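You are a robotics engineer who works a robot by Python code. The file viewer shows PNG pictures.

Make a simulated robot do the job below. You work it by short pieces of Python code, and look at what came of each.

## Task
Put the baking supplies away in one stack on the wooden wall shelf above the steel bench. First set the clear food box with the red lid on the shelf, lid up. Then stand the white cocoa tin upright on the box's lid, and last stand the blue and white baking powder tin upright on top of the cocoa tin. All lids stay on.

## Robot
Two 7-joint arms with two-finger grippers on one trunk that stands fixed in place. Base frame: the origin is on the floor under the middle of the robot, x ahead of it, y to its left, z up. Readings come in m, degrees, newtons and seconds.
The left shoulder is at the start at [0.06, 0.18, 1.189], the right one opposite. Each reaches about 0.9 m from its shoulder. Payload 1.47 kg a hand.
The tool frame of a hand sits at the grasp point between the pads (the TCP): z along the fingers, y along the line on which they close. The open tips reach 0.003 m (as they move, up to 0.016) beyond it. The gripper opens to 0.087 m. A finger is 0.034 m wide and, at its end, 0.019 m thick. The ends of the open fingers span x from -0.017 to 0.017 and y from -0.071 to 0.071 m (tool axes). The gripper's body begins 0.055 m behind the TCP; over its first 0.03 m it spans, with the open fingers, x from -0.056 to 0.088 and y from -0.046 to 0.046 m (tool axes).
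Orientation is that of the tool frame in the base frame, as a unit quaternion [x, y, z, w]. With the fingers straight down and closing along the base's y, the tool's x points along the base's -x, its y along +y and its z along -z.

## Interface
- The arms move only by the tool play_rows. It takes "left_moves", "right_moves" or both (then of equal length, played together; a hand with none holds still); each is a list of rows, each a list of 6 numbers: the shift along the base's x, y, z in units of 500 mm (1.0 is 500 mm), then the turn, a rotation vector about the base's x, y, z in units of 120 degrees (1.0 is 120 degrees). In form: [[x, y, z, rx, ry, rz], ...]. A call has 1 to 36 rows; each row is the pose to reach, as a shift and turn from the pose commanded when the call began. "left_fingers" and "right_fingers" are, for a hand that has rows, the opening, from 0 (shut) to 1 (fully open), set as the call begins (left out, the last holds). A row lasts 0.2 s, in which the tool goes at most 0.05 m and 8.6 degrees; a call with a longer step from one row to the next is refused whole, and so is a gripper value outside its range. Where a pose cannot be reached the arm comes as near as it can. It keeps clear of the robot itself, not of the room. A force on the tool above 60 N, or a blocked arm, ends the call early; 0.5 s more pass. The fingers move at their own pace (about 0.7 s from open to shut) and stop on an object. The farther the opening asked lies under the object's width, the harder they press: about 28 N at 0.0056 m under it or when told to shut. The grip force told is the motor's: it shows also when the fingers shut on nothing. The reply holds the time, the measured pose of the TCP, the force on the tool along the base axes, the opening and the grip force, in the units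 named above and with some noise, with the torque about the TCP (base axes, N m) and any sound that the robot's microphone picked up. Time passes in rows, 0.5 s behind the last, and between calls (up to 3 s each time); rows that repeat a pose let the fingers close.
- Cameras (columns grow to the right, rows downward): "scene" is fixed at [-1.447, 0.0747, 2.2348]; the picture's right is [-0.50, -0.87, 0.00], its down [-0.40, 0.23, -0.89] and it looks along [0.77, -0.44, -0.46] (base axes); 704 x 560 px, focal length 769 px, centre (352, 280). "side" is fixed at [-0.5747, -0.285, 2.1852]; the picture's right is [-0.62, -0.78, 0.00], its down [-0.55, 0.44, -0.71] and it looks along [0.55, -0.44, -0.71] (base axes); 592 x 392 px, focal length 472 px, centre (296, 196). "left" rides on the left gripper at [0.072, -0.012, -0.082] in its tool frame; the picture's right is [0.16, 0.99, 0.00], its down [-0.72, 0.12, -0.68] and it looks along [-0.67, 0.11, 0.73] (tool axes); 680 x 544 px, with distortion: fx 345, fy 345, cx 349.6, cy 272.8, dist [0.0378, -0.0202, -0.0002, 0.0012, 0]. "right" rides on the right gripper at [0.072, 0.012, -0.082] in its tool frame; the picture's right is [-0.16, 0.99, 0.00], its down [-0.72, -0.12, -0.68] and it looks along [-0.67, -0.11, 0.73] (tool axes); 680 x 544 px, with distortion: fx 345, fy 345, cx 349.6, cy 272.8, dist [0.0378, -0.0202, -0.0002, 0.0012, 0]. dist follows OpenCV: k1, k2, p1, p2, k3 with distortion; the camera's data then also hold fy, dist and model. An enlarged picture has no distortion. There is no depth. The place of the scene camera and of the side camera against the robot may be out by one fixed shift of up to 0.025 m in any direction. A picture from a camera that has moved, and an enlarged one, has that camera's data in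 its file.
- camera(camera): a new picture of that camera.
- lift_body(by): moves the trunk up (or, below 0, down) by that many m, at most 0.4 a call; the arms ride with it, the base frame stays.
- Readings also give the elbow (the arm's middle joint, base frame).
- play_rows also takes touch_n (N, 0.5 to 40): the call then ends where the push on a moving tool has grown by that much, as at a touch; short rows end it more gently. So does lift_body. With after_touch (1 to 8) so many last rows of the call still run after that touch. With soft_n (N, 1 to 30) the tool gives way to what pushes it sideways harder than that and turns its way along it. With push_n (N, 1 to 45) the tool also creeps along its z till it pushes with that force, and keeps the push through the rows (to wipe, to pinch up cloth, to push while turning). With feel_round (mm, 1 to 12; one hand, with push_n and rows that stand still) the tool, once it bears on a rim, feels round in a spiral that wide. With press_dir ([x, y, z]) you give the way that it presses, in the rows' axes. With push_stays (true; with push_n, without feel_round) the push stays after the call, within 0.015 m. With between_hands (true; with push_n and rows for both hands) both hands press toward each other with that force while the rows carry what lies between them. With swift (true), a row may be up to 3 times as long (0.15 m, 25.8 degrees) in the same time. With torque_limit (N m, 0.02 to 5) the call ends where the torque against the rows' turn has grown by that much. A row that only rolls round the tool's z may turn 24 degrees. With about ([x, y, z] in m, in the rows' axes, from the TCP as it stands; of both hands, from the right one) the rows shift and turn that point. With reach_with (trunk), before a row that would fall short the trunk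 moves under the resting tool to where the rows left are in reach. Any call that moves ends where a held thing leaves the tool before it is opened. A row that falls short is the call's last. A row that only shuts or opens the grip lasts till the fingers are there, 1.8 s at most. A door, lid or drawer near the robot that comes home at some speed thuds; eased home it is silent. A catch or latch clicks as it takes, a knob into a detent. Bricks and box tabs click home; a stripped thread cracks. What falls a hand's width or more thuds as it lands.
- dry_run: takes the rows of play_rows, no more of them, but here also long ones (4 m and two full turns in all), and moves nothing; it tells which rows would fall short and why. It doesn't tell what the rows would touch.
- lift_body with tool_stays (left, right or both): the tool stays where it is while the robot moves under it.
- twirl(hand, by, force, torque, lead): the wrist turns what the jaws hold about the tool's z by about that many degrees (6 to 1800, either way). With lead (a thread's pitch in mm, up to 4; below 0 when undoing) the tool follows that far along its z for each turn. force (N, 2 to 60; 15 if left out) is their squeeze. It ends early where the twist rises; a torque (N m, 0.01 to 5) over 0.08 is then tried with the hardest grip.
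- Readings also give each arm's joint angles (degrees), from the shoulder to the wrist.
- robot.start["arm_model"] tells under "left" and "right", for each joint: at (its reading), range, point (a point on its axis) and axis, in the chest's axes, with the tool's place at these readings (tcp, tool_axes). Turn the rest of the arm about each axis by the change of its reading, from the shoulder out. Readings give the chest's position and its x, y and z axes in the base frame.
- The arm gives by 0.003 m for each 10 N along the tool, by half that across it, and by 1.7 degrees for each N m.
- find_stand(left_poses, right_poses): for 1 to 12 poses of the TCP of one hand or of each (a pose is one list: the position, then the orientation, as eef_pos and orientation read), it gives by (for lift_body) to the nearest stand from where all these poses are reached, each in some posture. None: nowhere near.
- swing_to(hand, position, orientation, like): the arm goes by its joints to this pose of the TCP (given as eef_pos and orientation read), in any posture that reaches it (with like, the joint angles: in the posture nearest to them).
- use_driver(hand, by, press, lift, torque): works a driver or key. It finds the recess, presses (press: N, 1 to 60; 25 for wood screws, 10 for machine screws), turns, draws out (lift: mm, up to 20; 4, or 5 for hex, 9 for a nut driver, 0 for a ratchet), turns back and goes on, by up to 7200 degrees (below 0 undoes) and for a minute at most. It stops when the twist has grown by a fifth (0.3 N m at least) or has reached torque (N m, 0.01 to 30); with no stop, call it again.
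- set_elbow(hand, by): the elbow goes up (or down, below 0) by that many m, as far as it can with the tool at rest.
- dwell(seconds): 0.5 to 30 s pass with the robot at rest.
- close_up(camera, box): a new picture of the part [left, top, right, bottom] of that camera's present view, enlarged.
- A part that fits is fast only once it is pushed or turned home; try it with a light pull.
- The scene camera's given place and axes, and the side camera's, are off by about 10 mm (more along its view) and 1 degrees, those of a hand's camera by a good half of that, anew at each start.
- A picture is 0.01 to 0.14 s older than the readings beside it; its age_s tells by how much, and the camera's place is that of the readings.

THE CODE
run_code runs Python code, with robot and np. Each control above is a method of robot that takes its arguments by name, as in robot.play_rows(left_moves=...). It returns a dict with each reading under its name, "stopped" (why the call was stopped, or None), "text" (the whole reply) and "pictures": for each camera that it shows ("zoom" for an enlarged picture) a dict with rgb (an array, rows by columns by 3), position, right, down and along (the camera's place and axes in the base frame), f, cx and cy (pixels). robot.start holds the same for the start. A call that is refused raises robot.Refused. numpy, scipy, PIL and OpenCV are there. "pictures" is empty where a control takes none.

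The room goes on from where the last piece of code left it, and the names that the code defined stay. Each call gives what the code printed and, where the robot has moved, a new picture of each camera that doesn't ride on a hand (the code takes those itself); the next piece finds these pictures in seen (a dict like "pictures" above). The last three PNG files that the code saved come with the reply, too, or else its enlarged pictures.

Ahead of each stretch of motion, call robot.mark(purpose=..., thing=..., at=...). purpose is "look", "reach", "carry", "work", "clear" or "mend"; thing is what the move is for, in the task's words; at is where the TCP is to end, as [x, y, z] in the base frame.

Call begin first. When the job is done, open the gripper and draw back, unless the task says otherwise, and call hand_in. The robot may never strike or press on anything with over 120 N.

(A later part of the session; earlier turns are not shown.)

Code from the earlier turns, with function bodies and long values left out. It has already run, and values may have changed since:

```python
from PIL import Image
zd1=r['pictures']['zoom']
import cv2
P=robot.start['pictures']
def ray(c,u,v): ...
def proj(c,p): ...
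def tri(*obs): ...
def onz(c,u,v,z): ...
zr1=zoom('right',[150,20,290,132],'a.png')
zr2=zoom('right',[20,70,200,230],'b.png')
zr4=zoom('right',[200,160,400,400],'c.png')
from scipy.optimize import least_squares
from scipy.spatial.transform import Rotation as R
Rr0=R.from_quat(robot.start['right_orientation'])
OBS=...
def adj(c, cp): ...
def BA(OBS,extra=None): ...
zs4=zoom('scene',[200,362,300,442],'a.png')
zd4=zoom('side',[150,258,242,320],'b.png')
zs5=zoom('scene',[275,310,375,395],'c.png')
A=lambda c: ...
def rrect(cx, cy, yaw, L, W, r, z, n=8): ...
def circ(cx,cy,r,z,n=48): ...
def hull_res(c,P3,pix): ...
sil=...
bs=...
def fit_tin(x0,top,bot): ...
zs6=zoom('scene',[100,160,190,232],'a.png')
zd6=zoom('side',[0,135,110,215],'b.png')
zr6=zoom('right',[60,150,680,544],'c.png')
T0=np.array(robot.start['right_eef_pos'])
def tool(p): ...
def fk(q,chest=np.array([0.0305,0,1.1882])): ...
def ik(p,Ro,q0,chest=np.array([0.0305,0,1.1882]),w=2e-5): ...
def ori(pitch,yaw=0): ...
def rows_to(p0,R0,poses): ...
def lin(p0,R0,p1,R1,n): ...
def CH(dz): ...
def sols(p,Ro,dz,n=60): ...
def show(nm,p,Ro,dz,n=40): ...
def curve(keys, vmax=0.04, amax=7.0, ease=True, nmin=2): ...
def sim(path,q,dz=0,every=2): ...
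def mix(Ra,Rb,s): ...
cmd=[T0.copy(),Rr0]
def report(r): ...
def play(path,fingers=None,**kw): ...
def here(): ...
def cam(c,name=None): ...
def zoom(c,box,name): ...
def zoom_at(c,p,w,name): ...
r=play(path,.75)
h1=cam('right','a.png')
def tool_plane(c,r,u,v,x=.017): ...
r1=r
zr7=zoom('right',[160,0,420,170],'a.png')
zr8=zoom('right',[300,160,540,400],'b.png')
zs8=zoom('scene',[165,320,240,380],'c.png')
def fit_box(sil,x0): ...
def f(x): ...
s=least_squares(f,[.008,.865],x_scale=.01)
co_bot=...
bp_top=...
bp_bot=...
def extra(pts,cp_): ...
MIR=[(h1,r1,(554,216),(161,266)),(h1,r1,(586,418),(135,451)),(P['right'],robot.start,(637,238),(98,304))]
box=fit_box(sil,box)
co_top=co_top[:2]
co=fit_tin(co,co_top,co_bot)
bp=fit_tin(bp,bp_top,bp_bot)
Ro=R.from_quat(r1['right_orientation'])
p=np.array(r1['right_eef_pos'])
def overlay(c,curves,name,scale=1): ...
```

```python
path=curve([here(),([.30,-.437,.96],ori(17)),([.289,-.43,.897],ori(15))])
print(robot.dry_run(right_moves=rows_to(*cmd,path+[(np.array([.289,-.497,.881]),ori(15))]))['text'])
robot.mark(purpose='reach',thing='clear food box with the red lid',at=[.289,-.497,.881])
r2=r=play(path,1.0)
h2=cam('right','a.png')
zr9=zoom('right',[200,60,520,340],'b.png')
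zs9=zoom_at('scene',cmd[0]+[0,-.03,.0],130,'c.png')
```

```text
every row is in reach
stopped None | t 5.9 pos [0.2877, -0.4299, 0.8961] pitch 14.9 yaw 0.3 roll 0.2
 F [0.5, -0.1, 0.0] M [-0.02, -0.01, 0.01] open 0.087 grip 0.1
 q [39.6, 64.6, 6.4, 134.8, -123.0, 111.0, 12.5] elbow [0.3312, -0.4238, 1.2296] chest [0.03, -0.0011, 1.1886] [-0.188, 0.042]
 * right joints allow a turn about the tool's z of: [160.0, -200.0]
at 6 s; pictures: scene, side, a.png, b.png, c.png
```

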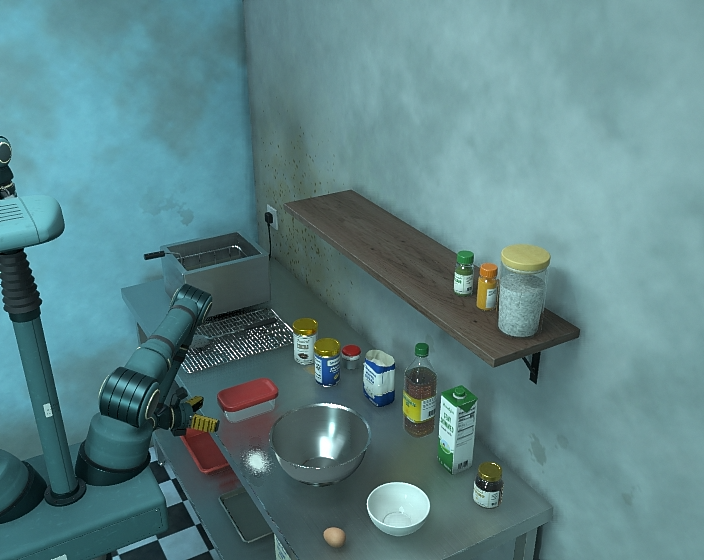

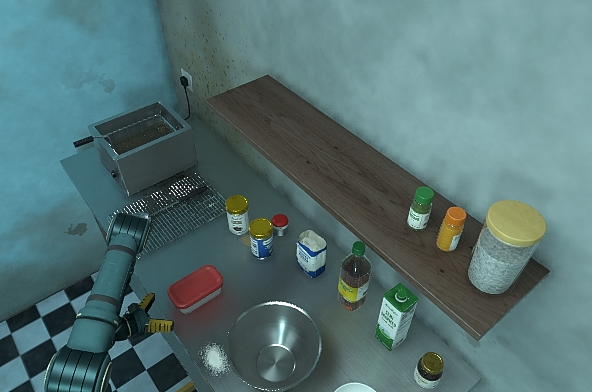

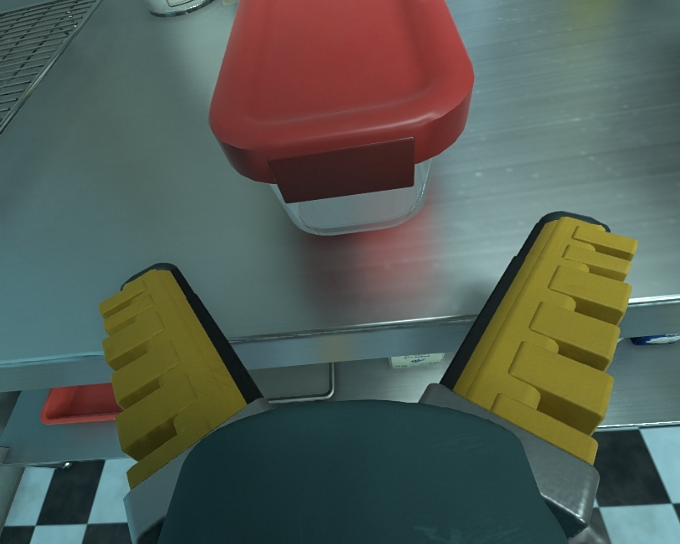

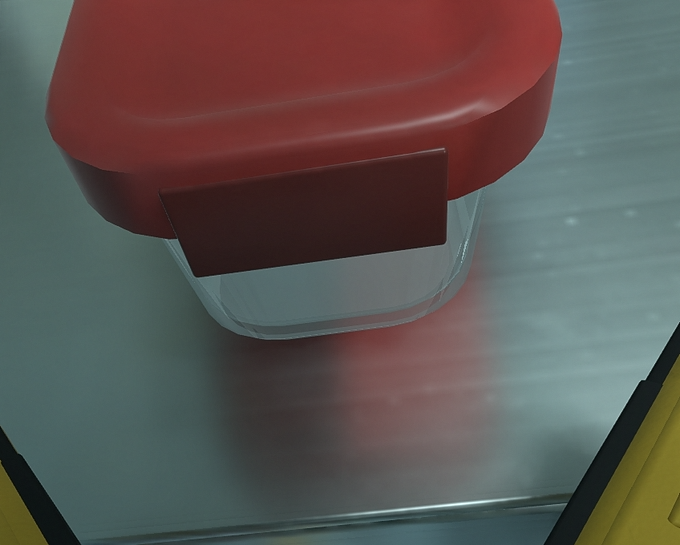

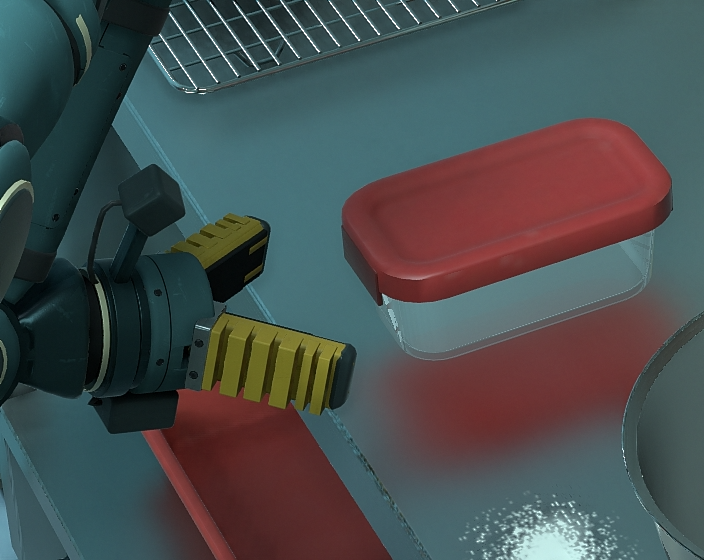

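```python
OBS['tab'].append((zr9,160,191))
OBS['tab2']=[(zr9,446,149),(zs4,169,316),(zr1,553,139)]
OBS['tab3']=[(zr9,446,244),(zs4,171,355),(zd4,172,324)]
OBS['tab4']=[(zr9,196,278),(zs4,124,291)]
cp,pts=BA(OBS,extra)
sil['r3']=(zr9,[(74,0),(50,90),(46,122),(60,155),(553,0),(562,35),(552,100),(525,165),(105,220),(135,233)])
box=fit_box(sil,box)
bs.append((zr9,[(220,323),(245,337),(275,340),(340,332),(410,321),(440,306),(462,282)]))
def f(x):
    d,z,rr=x
    P3=rrect(box[0],box[1],box[2],box[3]-2*d,box[4]-2*d,rr,z)
    return np.concatenate([hull_res(A(c),P3,p) for c,p in bs])
s=least_squares(f,[.008,.865,.015],x_scale=.01); print(s.x.round(4),np.abs(s.fun).max())
for u,v in [(240,339),(450,317),(0,365),(670,297)]: print(onz(A(h2),u,v,s.x[1]))
for u,v in [(0,327),(70,436),(152,555)]: print(onz(A(zs4),u,v,s.x[1]))
zd9=zoom_at('side',cmd[0]+[0,-.03,.0],130,'a.png')
```

```text
cost 26.041482924583192 183 105
scene [-0.0145  0.0074 -0.0179] [ 0.25 -0.16  0.26]
side [-0.0105  0.0097 -0.007 ] [-0.31 -0.06  0.03]
right [-0.0022  0.0001 -0.0067] [0.04 0.48 0.17]
left [-0.0006  0.0022 -0.0015] [-0.18 -0.07 -0.27]
cocoa [ 0.4547 -0.8213  0.9867] [0.0021 0.0025 0.0032] [[0.5, -0.6], [0.1, -0.5], [0.6, -0.7]]
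bp [ 0.3127 -0.824   0.9859] [0.0015 0.0023 0.0027] [[0.3, -0.1], [-0.0, -0.8], [0.4, -0.5]]
timer [ 0.3503 -0.9299  0.9121] [0.0063 0.0044 0.0064] [[0.5, -0.1], [-0.5, 0.2]]
fry [ 0.8547 -0.5641  1.0523] [0.0055 0.0026 0.0044] [[-1.1, 0.5], [0.3, -0.5], [-0.2, -0.4], [-0.1, 0.2]]
handle [ 0.9814 -0.47    1.0903] [0.0121 0.003  0.0074] [[0.6, 0.6], [-0.6, 0.7], [-0.3, 0.8]]
benchc [ 1.2539 -0.4278  0.8529] [0.0177 0.0037 0.0111] [[0.8, 0.2], [0.7, 0.3]]
sff [ 0.5538 -0.811   1.3658] [0.0027 0.0027 0.002 ] [[0.0, -1.3], [-0.4, -0.4], [-0.1, -0.5]]
sfb [ 0.5515 -1.0474  1.3659] [0.0043 0.0036 0.0023] [[-0.3, 0.0], [0.2, -0.1]]
snf [-0.4491 -0.812   1.3658] [0.0028 0.0031 0.0022] [[0.0, -0.5], [0.0, 0.2]]
snb [-0.4497 -1.0515  1.3663] [0.0032 0.0041 0.0023] [[2.0, -0.3], [-1.2, 0.5]]
stain [ 1.336  -0.3712  0.368 ] [0.0282 0.0053 0.0297] [[0.0, -1.3], [0.1, -1.0], [0.3, -0.2]]
hole [ 0.6915 -0.8117  0.8833] [0.004  0.0032 0.0046] [[-0.2, -0.7], [0.8, 0.7], [0.3, 0.2]]
ladle [ 0.6891 -0.5272  0.8877] [0.0038 0.0022 0.0045] [[0.5, -0.6], [0.7, -0.3], [1.1, -0.3], [0.1, -0.0]]
green [-0.1891 -0.9286  1.4712] [0.0038 0.004  0.0031] [[-0.5, 0.3], [0.3, -0.2]]
orange [-0.269  -0.9332  1.4711] [0.0036 0.0039 0.003 ] [[-0.2, 0.2], [0.1, -0.1]]
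jar [-0.3792 -0.9338  1.5482] [0.0035 0.004  0.0026] [[-0.8, 0.7], [0.4, -0.4]]
oil [-0.0275 -0.9323  1.1315] [0.0039 0.0038 0.0044] [[-0.2, 0.1], [0.2, -0.1]]
tcp [ 0.2367 -0.312   1.526 ] [0.0029 0.0015 0.0023] [[-1.2, -0.3], [0.1, -1.5]]
bowl [0.9591 0.5207 0.1006] [0.0291 0.0278 0.057 ] [[-0.0, 0.1], [0.1, -0.1]]
tab [ 0.3124 -0.4619  0.9193] [0.0005 0.0014 0.0016] [[1.5, -0.9], [-0.3, 1.6], [-1.4, -0.4], [-1.5, 1.8], [-0.4, 0.3]]
rackc [ 0.542  -0.8363  0.8745] [0.0035 0.0052 0.0042] [[-0.9, 0.3], [-0.8, -1.4]]
tp [ 0.2289 -0.2549  1.5287] [0.0017 0.0007 0.0018] [[2.5, 2.5], [2.8, 1.1], [0.2, 0.2]]
tm [ 0.2294 -0.3699  1.5292] [0.0016 0.0008 0.0016] [[1.9, -1.9], [-2.7, -0.6], [0.0, -0.2]]
tab2 [ 0.2633 -0.4618  0.9191] [0.0005 0.0017 0.0018] [[0.3, 0.2], [-4.5, -1.7], [-3.4, 3.7]]
tab3 [ 0.2631 -0.4622  0.8974] [0.0005 0.0017 0.0019] [[-0.1, -0.2], [-1.0, 2.9], [-0.6, 2.9]]
tab4 [ 0.3122 -0.461   0.8985] [0.0008 0.0022 0.0023] [[-0.0, -0.1], [-0.8, 2.5]]
[ 0.2886 -0.5481  0.0067  0.169   0.0968  0.0266  0.9242  0.0168] 0.38430953616338626 8.56310208305058
[0.0123 0.8581 0.0213] 2.7188155049690295
[ 0.3433 -0.4244  0.8581]
[ 0.253  -0.4249  0.8581]
[ 0.4586 -0.4236  0.8581]
[ 0.171  -0.4245  0.8581]
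[ 0.3699 -0.4243  0.8581]
[ 0.2852 -0.4238  0.8581]
[ 0.197  -0.4251  0.8581]
at 6 s; pictures: a.png
```

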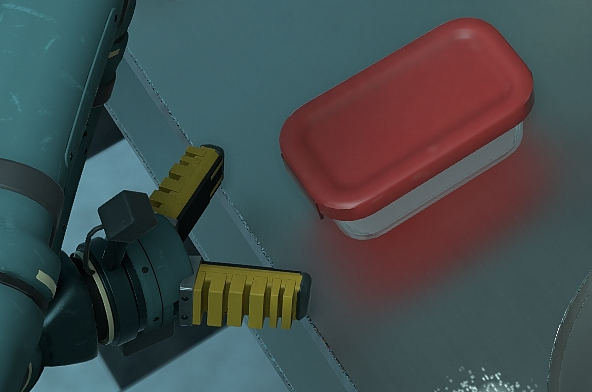

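```python
robot.mark(purpose='reach',thing='clear food box with the red lid',at=[.2885,-.493,.8815])
path=curve([here(),([.2887,-.457,.885],ori(14.3)),([.2885,-.493,.8815],ori(14))],vmax=.012,ease=False)
r3=r=play(path,touch_n=5)
h3=cam('right','a.png')
z=zoom_at('scene',cmd[0]+[0,-.02,.0],110,'b.png')
z=zoom_at('side',cmd[0]+[0,-.02,.0],110,'c.png')
```

```text
stopped None | t 9.0 pos [0.2888, -0.4926, 0.8812] pitch 14.4 yaw 0.2 roll 0.1
 F [0.4, -0.1, 0.2] M [-0.01, 0.03, -0.05] open 0.087 grip 0.0
 q [33.5, 63.0, -8.7, 129.2, -126.9, 96.8, 14.1] elbow [0.3407, -0.4052, 1.2495] chest [0.031, 0.0005, 1.1895] [-0.188, 0.042]
 * right joints allow a turn about the tool's z of: [170.0, -240.0]
at 9 s; pictures: scene, side, a.png, b.png, c.png
```

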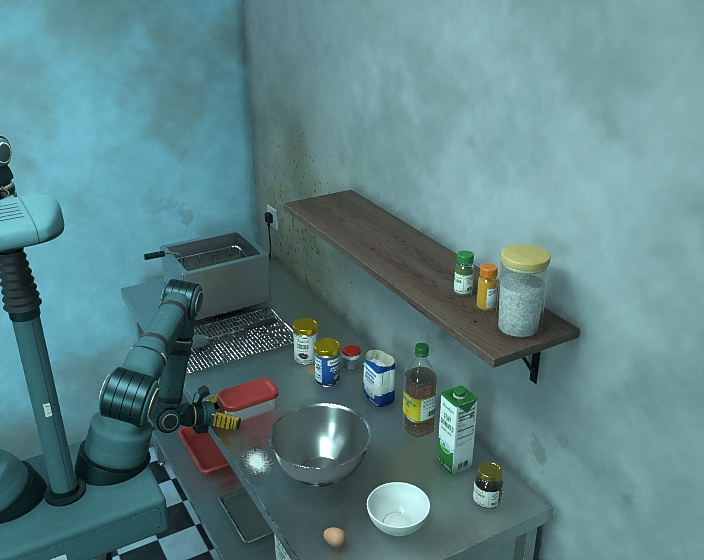

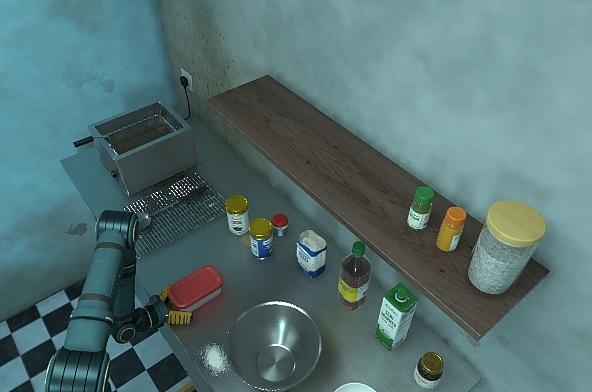

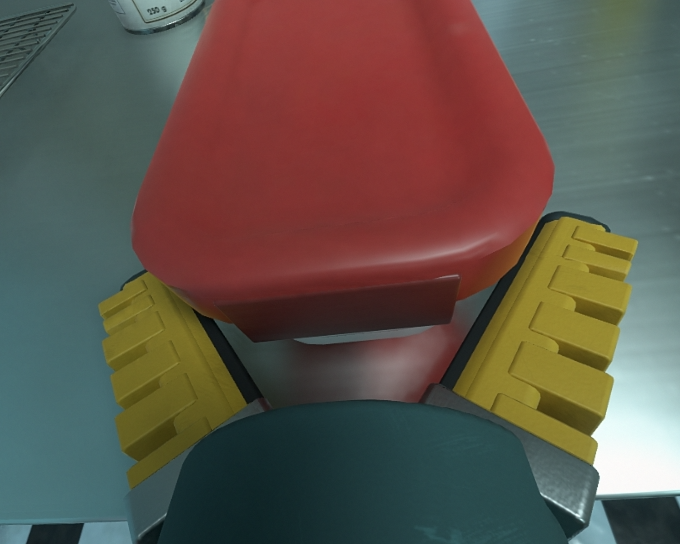

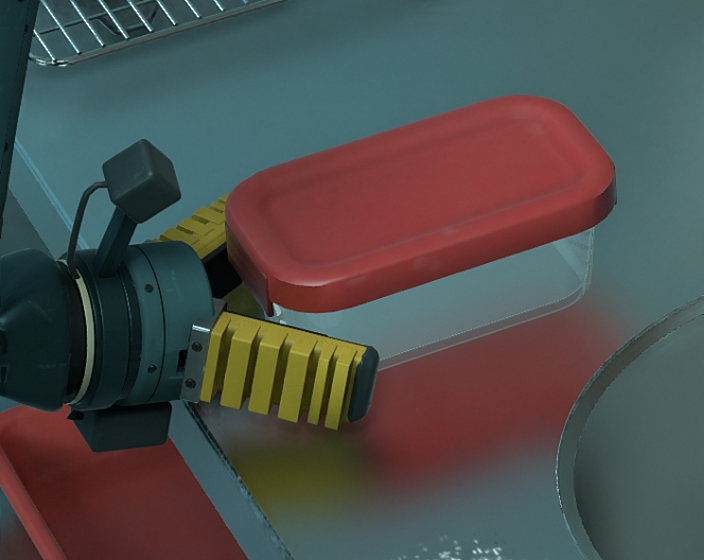

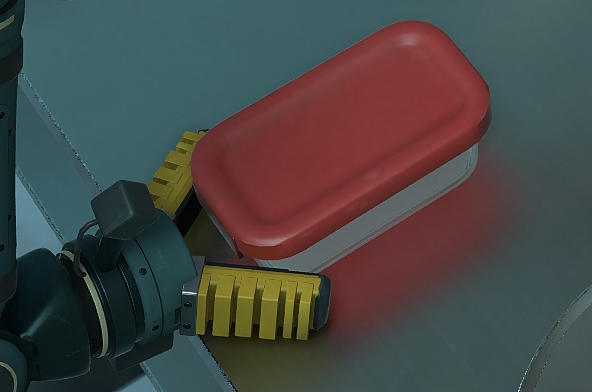

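```python
r4=r=play([here()]*3,.6)
h4=cam('right','a.png')
z=zoom_at('scene',cmd[0]+[0,-.02,.0],110,'b.png')
z=zoom_at('side',cmd[0]+[0,-.02,.0],110,'c.png')
```

```text
stopped None | t 10.2 pos [0.2887, -0.4923, 0.8814] pitch 13.9 yaw -0.1 roll 0.5
 F [0.2, 0.8, 1.2] M [-0.03, 0.0, -0.05] open 0.0647 grip 30.1
 q [33.4, 63.2, -8.8, 129.1, -126.7, 97.1, 13.9] elbow [0.3421, -0.4076, 1.2454] chest [0.031, 0.0005, 1.1895] [-0.188, 0.042]
 * right joints allow a turn about the tool's z of: [170.0, -240.0]
at 10 s; pictures: scene, side, a.png, b.png, c.png
```

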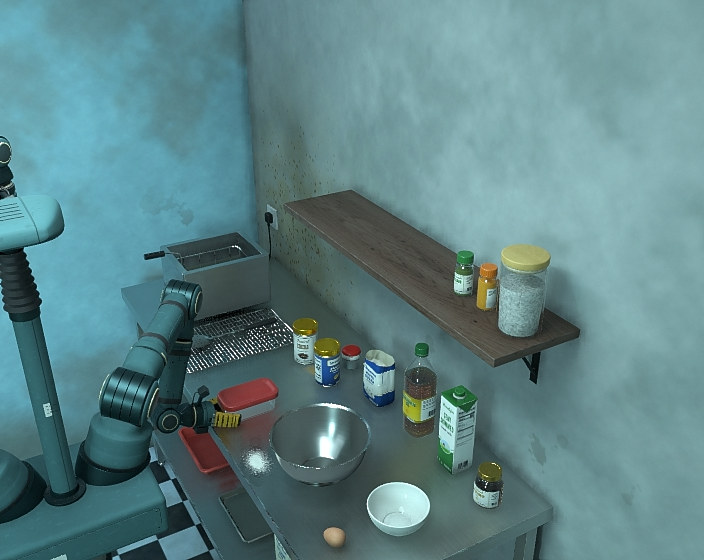

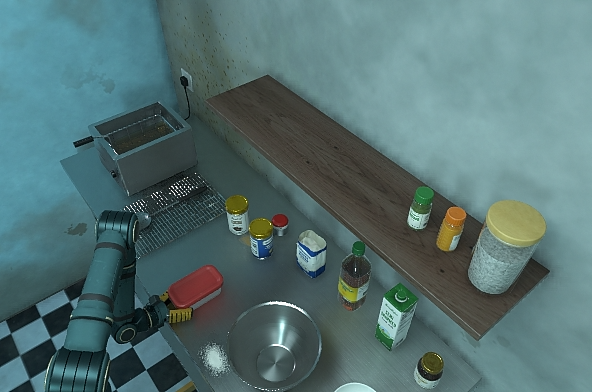

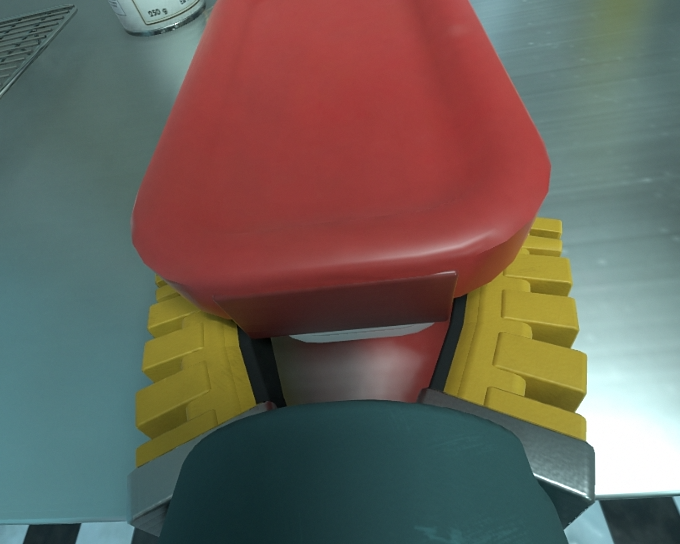

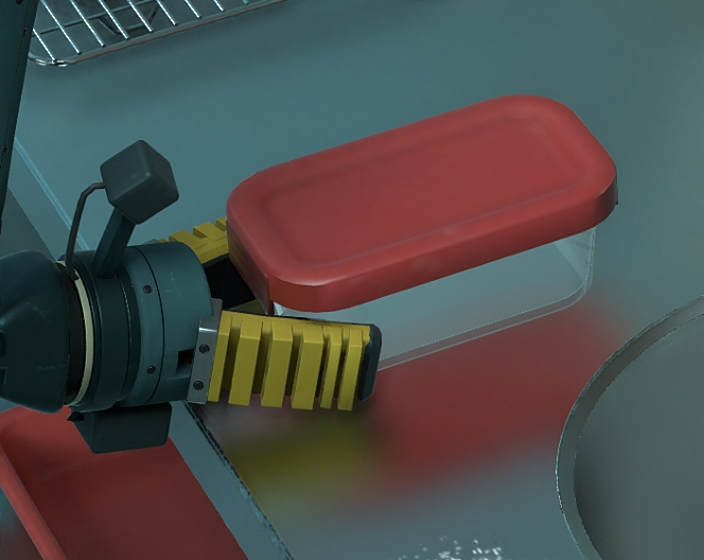

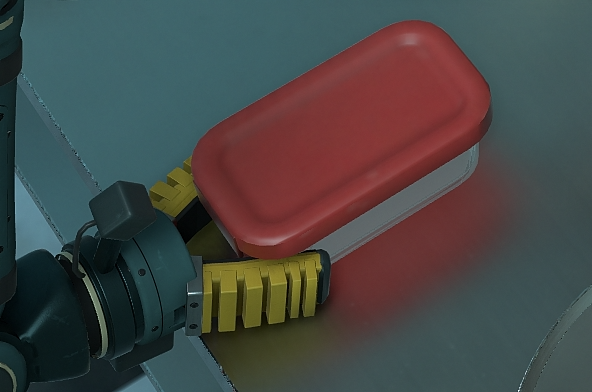

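```python
robot.mark(purpose='carry',thing='clear food box with the red lid',at=[.17,-.86,1.39])
path=curve([here(),([.290,-.498,.915],ori(14))],vmax=.015)
r5=r=play(path+[path[-1]])
h5=cam('right','a.png')
zs10=zoom_at('scene',cmd[0]+[0,-.02,.0],110,'b.png')
zd10=zoom_at('side',cmd[0]+[0,-.02,.0],110,'c.png')
```

```text
stopped None | t 11.8 pos [0.2902, -0.4992, 0.9134] pitch 13.8 yaw 0.1 roll 0.4
 F [0.5, -0.2, 0.2] M [0.02, -0.03, 0.02] open 0.0839 grip 0.5
 q [32.0, 57.5, -9.3, 132.8, -126.5, 95.9, 12.2] elbow [0.3341, -0.4037, 1.284] chest [0.031, 0.0004, 1.1895] [-0.188, 0.042]
 * right joints allow a turn about the tool's z of: [180.0, -260.0]
at 12 s; pictures: scene, side, a.png, b.png, c.png
```

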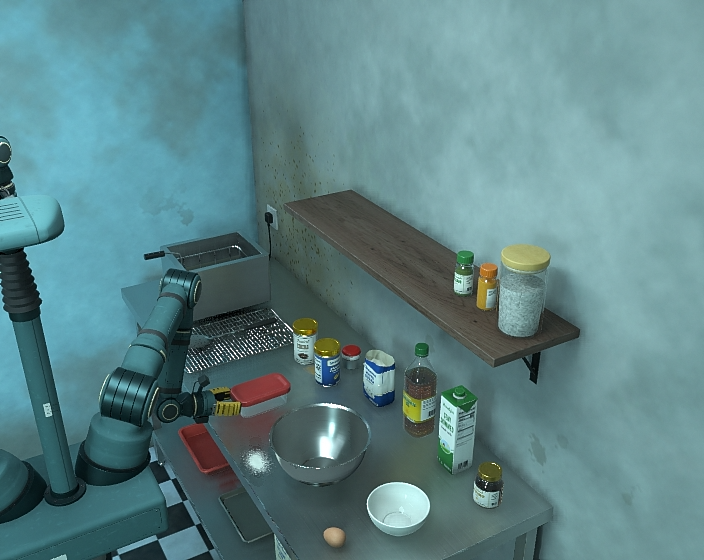

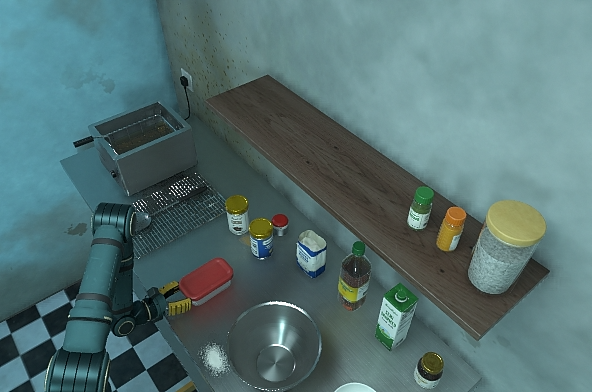

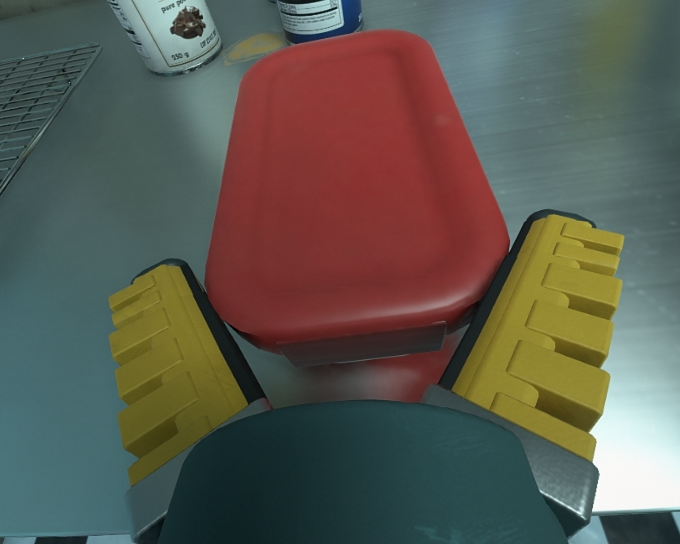

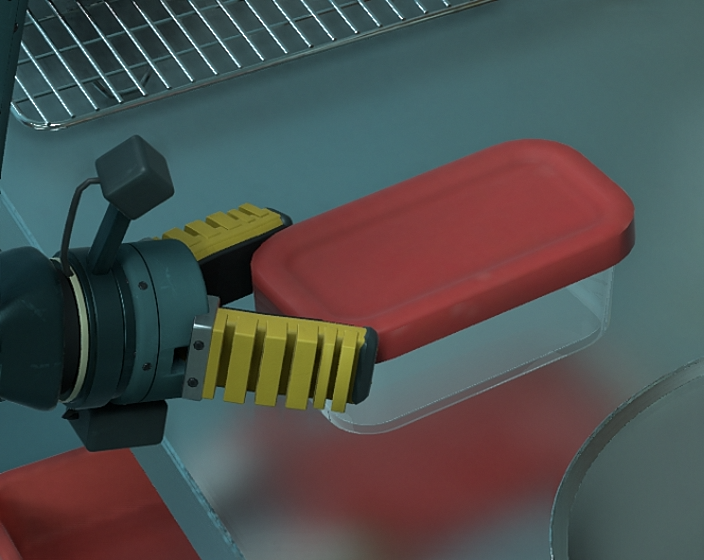

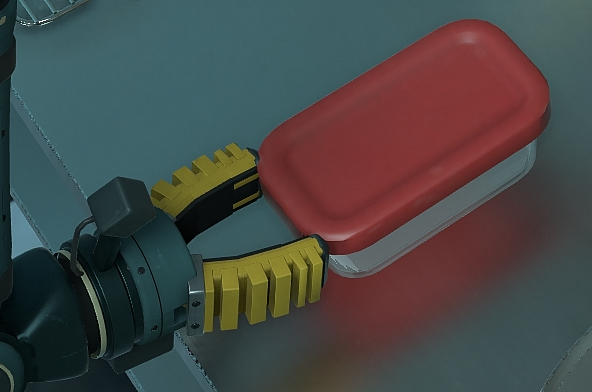

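```python
print(r5['text'])
rr=robot.camera(camera='right'); print(rr['text'], rr.keys())
h6=cam('right','a.png')
zs10=zoom_at('scene',cmd[0]+[0,-.05,.0],120,'b.png')
zd10=zoom_at('side',cmd[0]+[0,-.05,.0],120,'c.png')
```

```text
clock: 11.8
left_eef_pos: [0.3202, -0.0228, 1.5308]
left_orientation: [0.0, 1.0, 0.0, 0.0]
left_ft_force: [-0.3, -0.9, 0.2]
left_moment: [0.02, 0.0, -0.01]
left_opening: 0.0868
left_grip_force: 0.1
left_joint angles: [-72.5, 15.8, -24.4, 66.3, -7.5, 114.1, 45.9]
left_elbow: [0.1145, 0.1821, 1.5501]
right_eef_pos: [0.2902, -0.4992, 0.9134]
right_orientation: [0.559, -0.554, 0.435, 0.437]
right_ft_force: [0.5, -0.2, 0.2]
right_moment: [0.02, -0.03, 0.02]
right_opening: 0.0839
right_grip_force: 0.5
right_joint angles: [32.0, 57.5, -9.3, 132.8, -126.5, 95.9, 12.2]
right_elbow: [0.3341, -0.4037, 1.284]
right joints allow a turn about the tool's z of: [180.0, -260.0]
trunk travel left (down, up): [-0.188, 0.042]
chest position: [0.031, 0.0004, 1.1895]
chest axes: [[1.0, 0.0, 0.0], [0.0, 1.0, 0.0], [0.0, 0.0, 1.0]]
taken dict_keys(['stopped', 'text', 'taken', 'pictures'])
at 12 s; pictures: a.png, b.png, c.png
```

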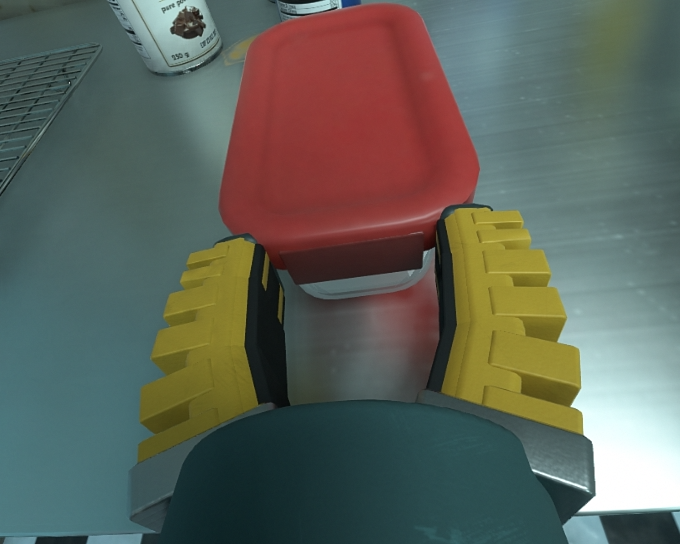

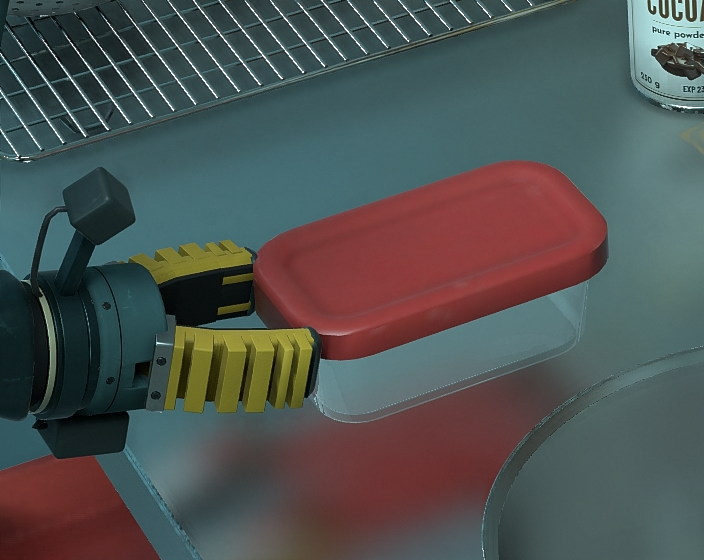

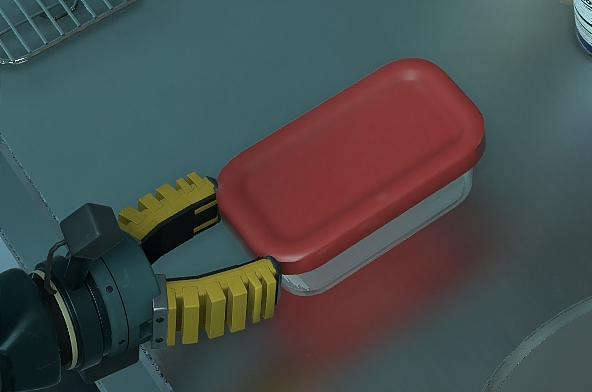

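```python
Ro=R.from_quat(r5['right_orientation']);p=np.array(r5['right_eef_pos'])
for n,o in {'blockfront':[(zs10,123,452),(zd10,163,366)],'tipR':[(zs10,313,329),(zd10,274,258),(h6,447,207)],'tipL':[(zs10,252,249),(zd10,214,177),(h6,248,235)],
 'rib1top':[(zs10,307,346),(zd10,273,285),(h6,520,211)],'rib1bot':[(zs10,303,407),(zd10,272,318)],'screw1':[(zs10,161,361),(zd10,158,307)],'screw2':[(zs10,158,394),(zd10,159,327)]}.items():
    q,e=tri(*[(A(c),u,v) for c,u,v in o]); print(n,Ro.inv().apply(q-p).round(4),e)
print('tab',onz(A(h6),281,254,.9192),onz(A(h6),423,233,.9192),onz(A(h6),295,285,.898),onz(A(h6),422,268,.898))
def lid3(cx,cy,yaw,z):
    _,_,_,L,W,r,_,h=box
    return np.vstack([rrect(cx,cy,yaw,L-.004,W-.004,r-.002,z),rrect(cx,cy,yaw,L,W,r,z-.002),rrect(cx,cy,yaw,L,W,r,z-h)])
def red_contour(c,seed):
    im=c['rgb'].astype(float); m=((im[...,0]>1.45*im[...,1])&(im[...,0]>1.35*im[...,2])&(im[...,0]>40)).astype(np.uint8)
    m=cv2.morphologyEx(m,cv2.MORPH_OPEN,np.ones((3,3)))
    n,l=cv2.connectedComponents(m); m=(l==l[seed[1],seed[0]]).astype(np.uint8)
    cs,_=cv2.findContours(m,cv2.RETR_EXTERNAL,cv2.CHAIN_APPROX_NONE); return cv2.convexHull(max(cs,key=len))[:,0].astype(float)
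def fit_boxpose(obs,x0):
    s=least_squares(lambda x:np.concatenate([hull_res(A(c),lid3(*x),p) for c,p in obs]),x0,x_scale=.01,loss='soft_l1')
    print('box pose',s.x.round(4),'yaw deg',np.degrees(s.x[2]).round(2),'res',np.median(np.abs(s.fun)).round(2),np.abs(s.fun).max().round(1)); return s.x
bx=fit_boxpose([(zs10,[(290,230),(400,195),(520,160),(560,175),(603,220),(607,255),(590,278),(450,325),(345,360)]),(zd10,[(240,155),(320,107),(410,58),(450,75),(482,120),(478,160),(400,214),(310,268)]),(h6,[(219,205),(233,120),(248,48),(280,24),(380,4),(420,15),(450,90),(479,165)])],[.29,-.59,0,.924])
```

```text
blockfront [-0.051   0.0285 -0.0689] [0.0079, 0.0079]
tipR [0.0113 0.0341 0.0101] [0.0008, 0.001, 0.0006]
tipL [ 0.0163 -0.0355  0.0062] [0.0014, 0.0038, 0.0044]
rib1top [ 0.0137  0.0531 -0.0014] [0.0012, 0.0013, 0.0004]
rib1bot [-0.0184  0.0545  0.0002] [0.0001, 0.0001]
screw1 [-0.006   0.0202 -0.0609] [0.0005, 0.0005]
screw2 [-0.0234  0.0219 -0.0605] [0.0004, 0.0004]
tab [ 0.3127 -0.5024  0.9192] [ 0.2649 -0.5039  0.9192] [ 0.3138 -0.5029  0.898 ] [ 0.2645 -0.5042  0.898 ]
box pose [ 0.2915 -0.5885  0.0248  0.9243] yaw deg 1.42 res 0.87 5.2
at 12 s; pictures: none, as the robot has not moved
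```

```python
robot.mark(purpose='mend',thing='clear food box with the red lid',at=[.2897,-.526,.880])
path=curve([here(),([.289,-.497,.897],ori(21,.8)),([.2893,-.510,.882],ori(26.5,1.5)),([.2897,-.526,.880],ori(26.5,1.5))],vmax=.008,amax=3,ease=False)
print(robot.dry_run(right_moves=rows_to(*cmd,path))['text'])
r6=r=play(path,1.0,touch_n=4)
h7=cam('right','a.png')
zs11=zoom_at('scene',cmd[0]+[0,.0,.0],100,'b.png')
zd11=zoom_at('side',cmd[0]+[0,.0,.0],100,'c.png')
```

```text
every row is in reach
stopped stopped in row 7 (right hand): the force on the tool changed by as much as was asked; the commanded pose now lies on the row's line, as far along as the tool got | t 14.8 pos [0.2889, -0.5123, 0.8815] pitch 26.4 yaw 1.4 roll 0.1
 F [-0.7, 1.7, 3.7] M [0.27, 0.0, 0.11] open 0.0872 grip 0.0
 q [36.6, 54.3, -9.0, 132.0, -134.7, 82.5, 8.7] elbow [0.31, -0.4241, 1.294] chest [0.0309, -0.0002, 1.187] [-0.187, 0.043]
 * right joints allow a turn about the tool's z of: [210.0, -270.0]
 * stopped in row 7 (right hand): the force on the tool changed by as much as was asked; the commanded pose now lies on the row's line, as far along as the tool got
at 15 s; pictures: scene, side, a.png, b.png, c.png
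```

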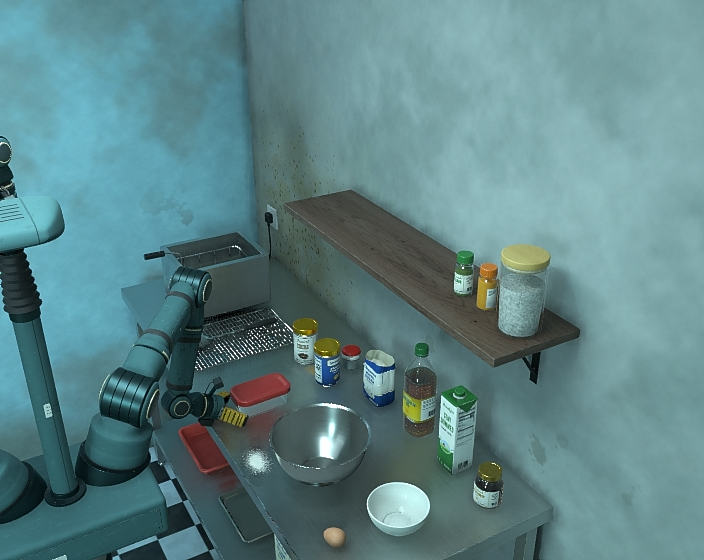

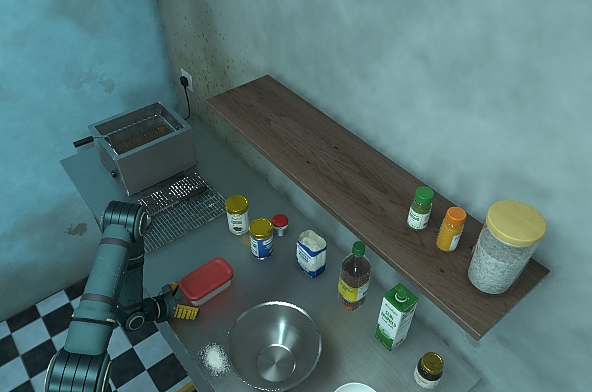

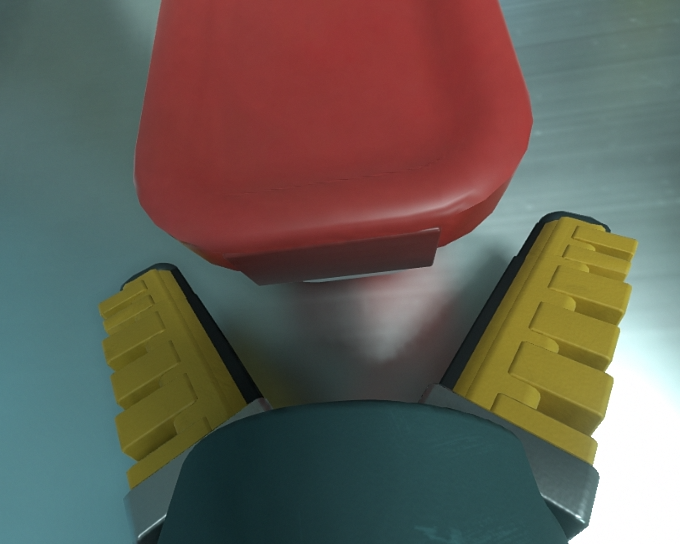

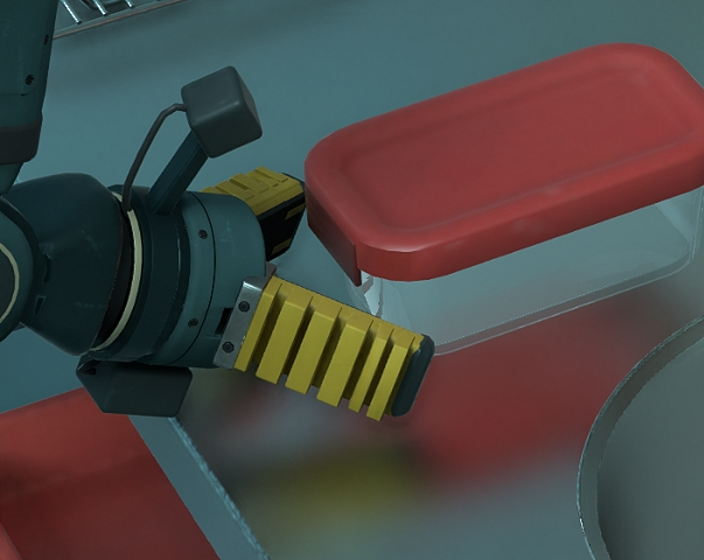

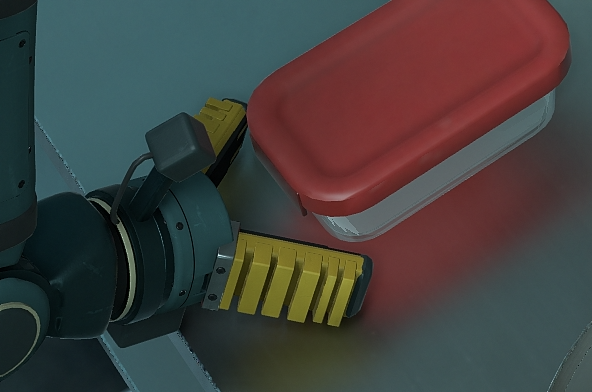

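```python
robot.mark(purpose='mend',thing='clear food box with the red lid',at=[.2897,-.526,.881])
path=[(np.array([.2892,-.516,.8818]),ori(28,1.5)),(np.array([.2895,-.521,.8814]),ori(28.2,1.5)),(np.array([.2897,-.526,.8812]),ori(28.2,1.5))]
r6=r=play(path,touch_n=4)
h7=cam('right','a.png')
zs11=zoom_at('scene',cmd[0]+[0,.0,.0],100,'b.png')
zd11=zoom_at('side',cmd[0]+[0,.0,.0],100,'c.png')
```

```text
stopped None | t 15.8 pos [0.2881, -0.526, 0.8794] pitch 28.4 yaw 1.5 roll -0.0
 F [0.6, 0.4, 0.1] M [0.03, 0.02, -0.01] open 0.0872 grip 0.0
 q [37.8, 52.6, -9.7, 131.1, -136.7, 78.7, 7.4] elbow [0.303, -0.4298, 1.3012] chest [0.031, -0.0002, 1.187] [-0.187, 0.043]
 * right joints allow a turn about the tool's z of: [210.0, -260.0]
at 16 s; pictures: scene, side, a.png, b.png, c.png
```

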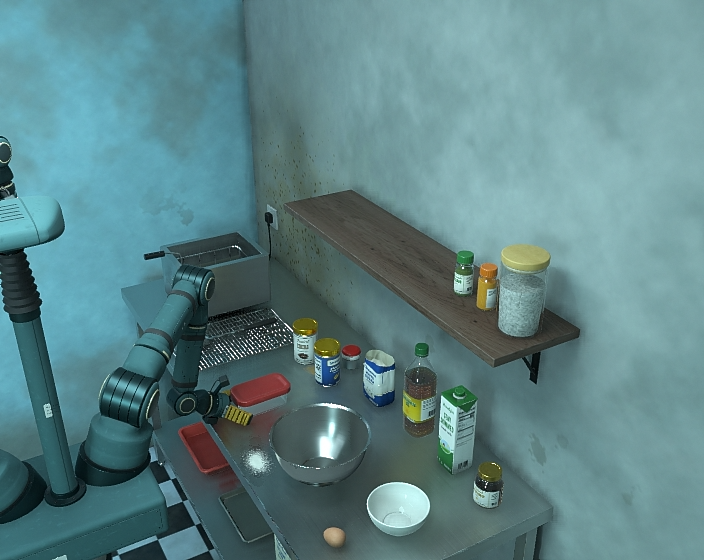

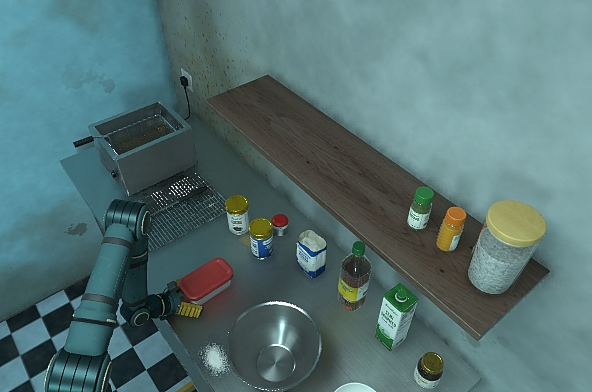

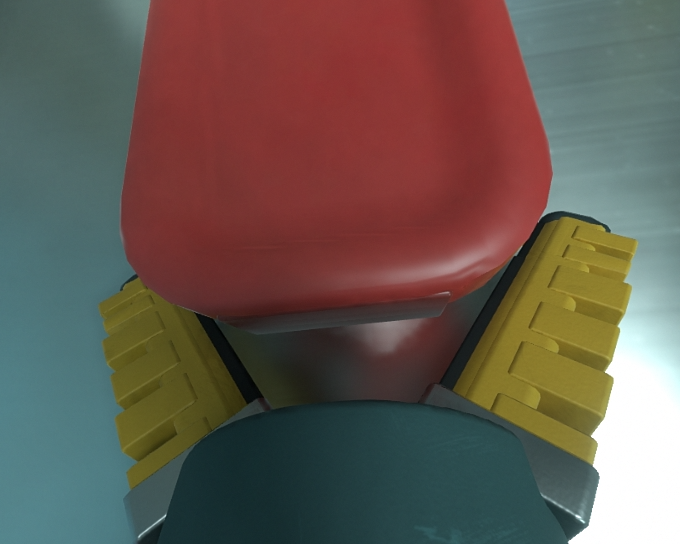

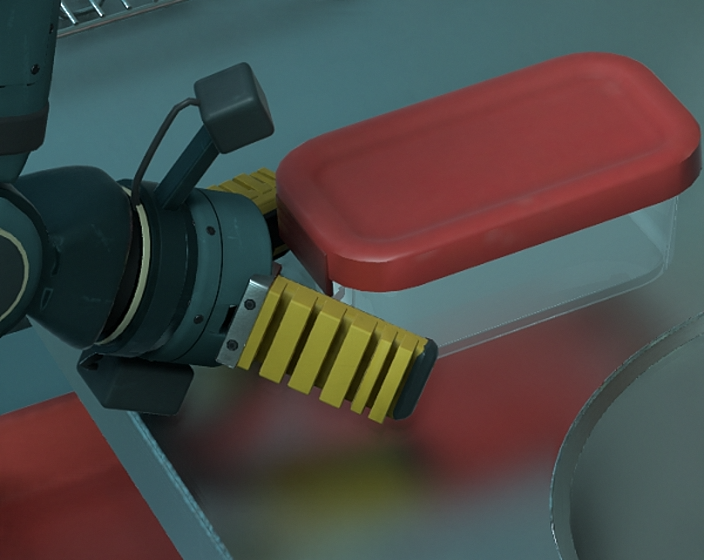

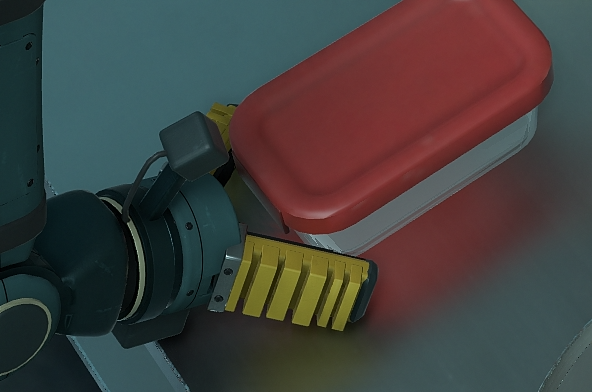

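```python
g=(cmd[0]+[.001,-.002,0],cmd[1])
r7=r=play([g]*3,.6)
h8=cam('right','a.png')
zs12=zoom_at('scene',cmd[0]+[0,-.02,.0],110,'b.png')
zd12=zoom_at('side',cmd[0]+[0,-.02,.0],110,'c.png')
```

```text
stopped None | t 16.6 pos [0.29, -0.5273, 0.88] pitch 28.4 yaw 1.5 roll -0.0
 F [-0.7, 1.0, 0.9] M [-0.04, 0.0, 0.01] open 0.0598 grip 25.5
 q [37.8, 52.4, -9.8, 130.8, -136.8, 78.3, 7.2] elbow [0.3002, -0.4316, 1.3019] chest [0.0309, -0.0, 1.187] [-0.187, 0.043]
 * right joints allow a turn about the tool's z of: [210.0, -260.0]
at 17 s; pictures: scene, side, a.png, b.png, c.png
```

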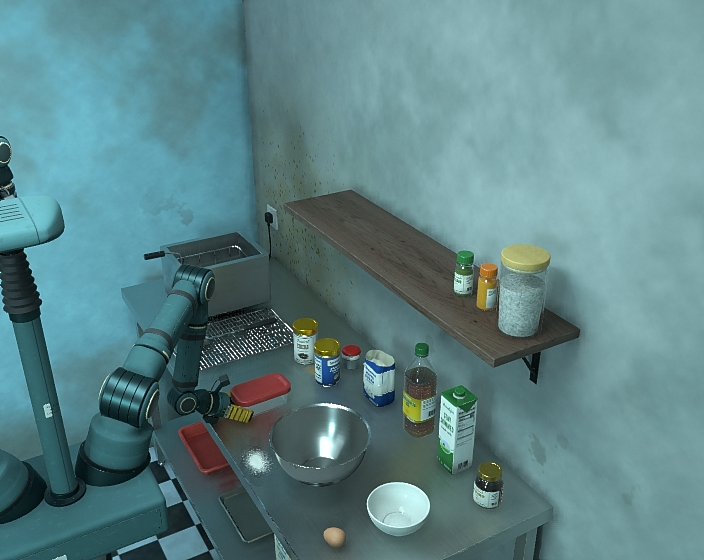

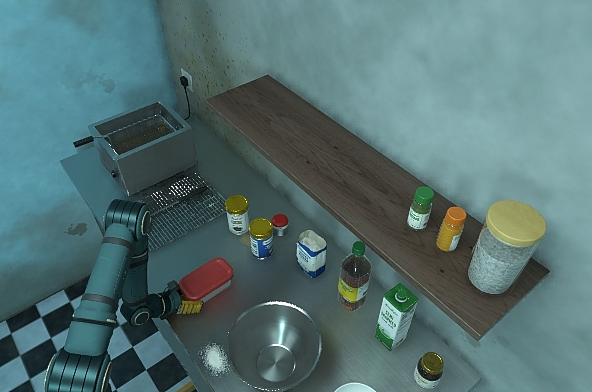

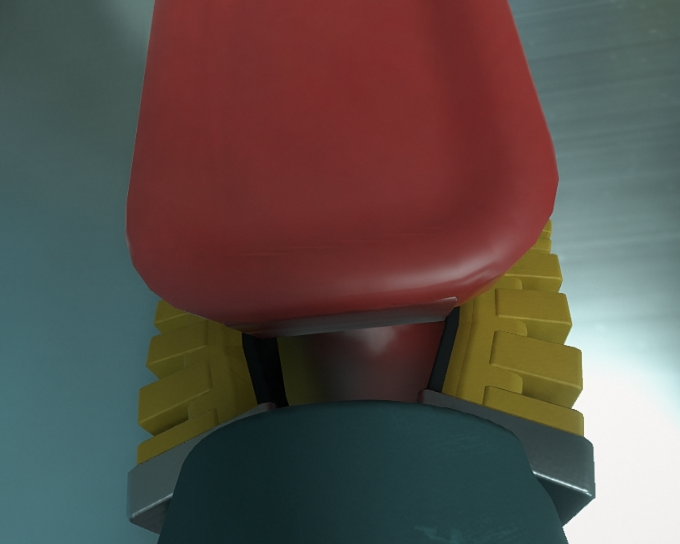

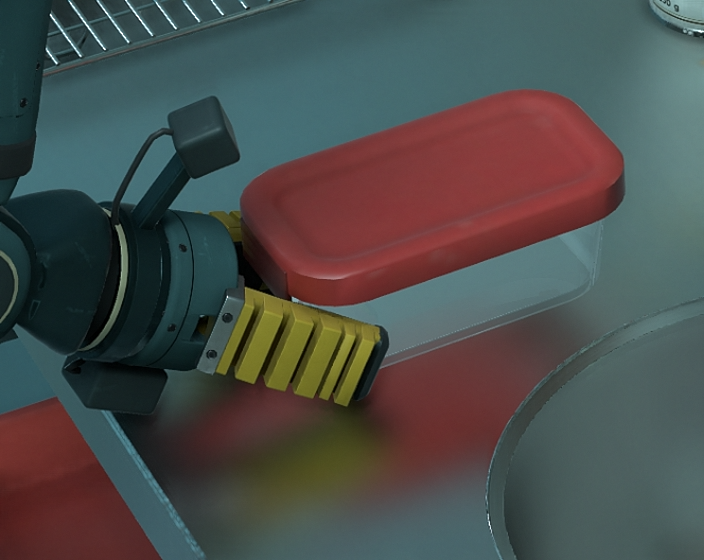

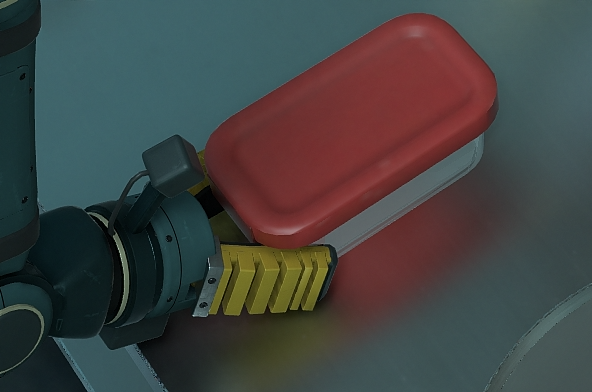

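```python
robot.mark(purpose='carry',thing='clear food box with the red lid',at=[.17,-.855,1.39])
G0=here()
path=curve([here(),(cmd[0]+[.001,-.003,.035],cmd[1])],vmax=.015)
r8=r=play(path+[path[-1]]*2,.5)
h9=cam('right','a.png')
zs13=zoom_at('scene',cmd[0]+[0,-.02,.0],110,'b.png')
zd13=zoom_at('side',cmd[0]+[0,-.02,.0],110,'c.png')
```

```text
stopped None | t 18.0 pos [0.291, -0.5323, 0.9144] pitch 28.5 yaw 1.4 roll -0.0
 F [-0.5, 0.2, -0.9] M [0.08, 0.0, -0.03] open 0.0593 grip 28.7
 q [36.5, 46.2, -10.2, 134.1, -136.0, 76.3, 4.6] elbow [0.2878, -0.4255, 1.3386] chest [0.031, -0.0003, 1.187] [-0.187, 0.043]
 * right joints allow a turn about the tool's z of: [220.0, -250.0]
at 18 s; pictures: scene, side, a.png, b.png, c.png
```

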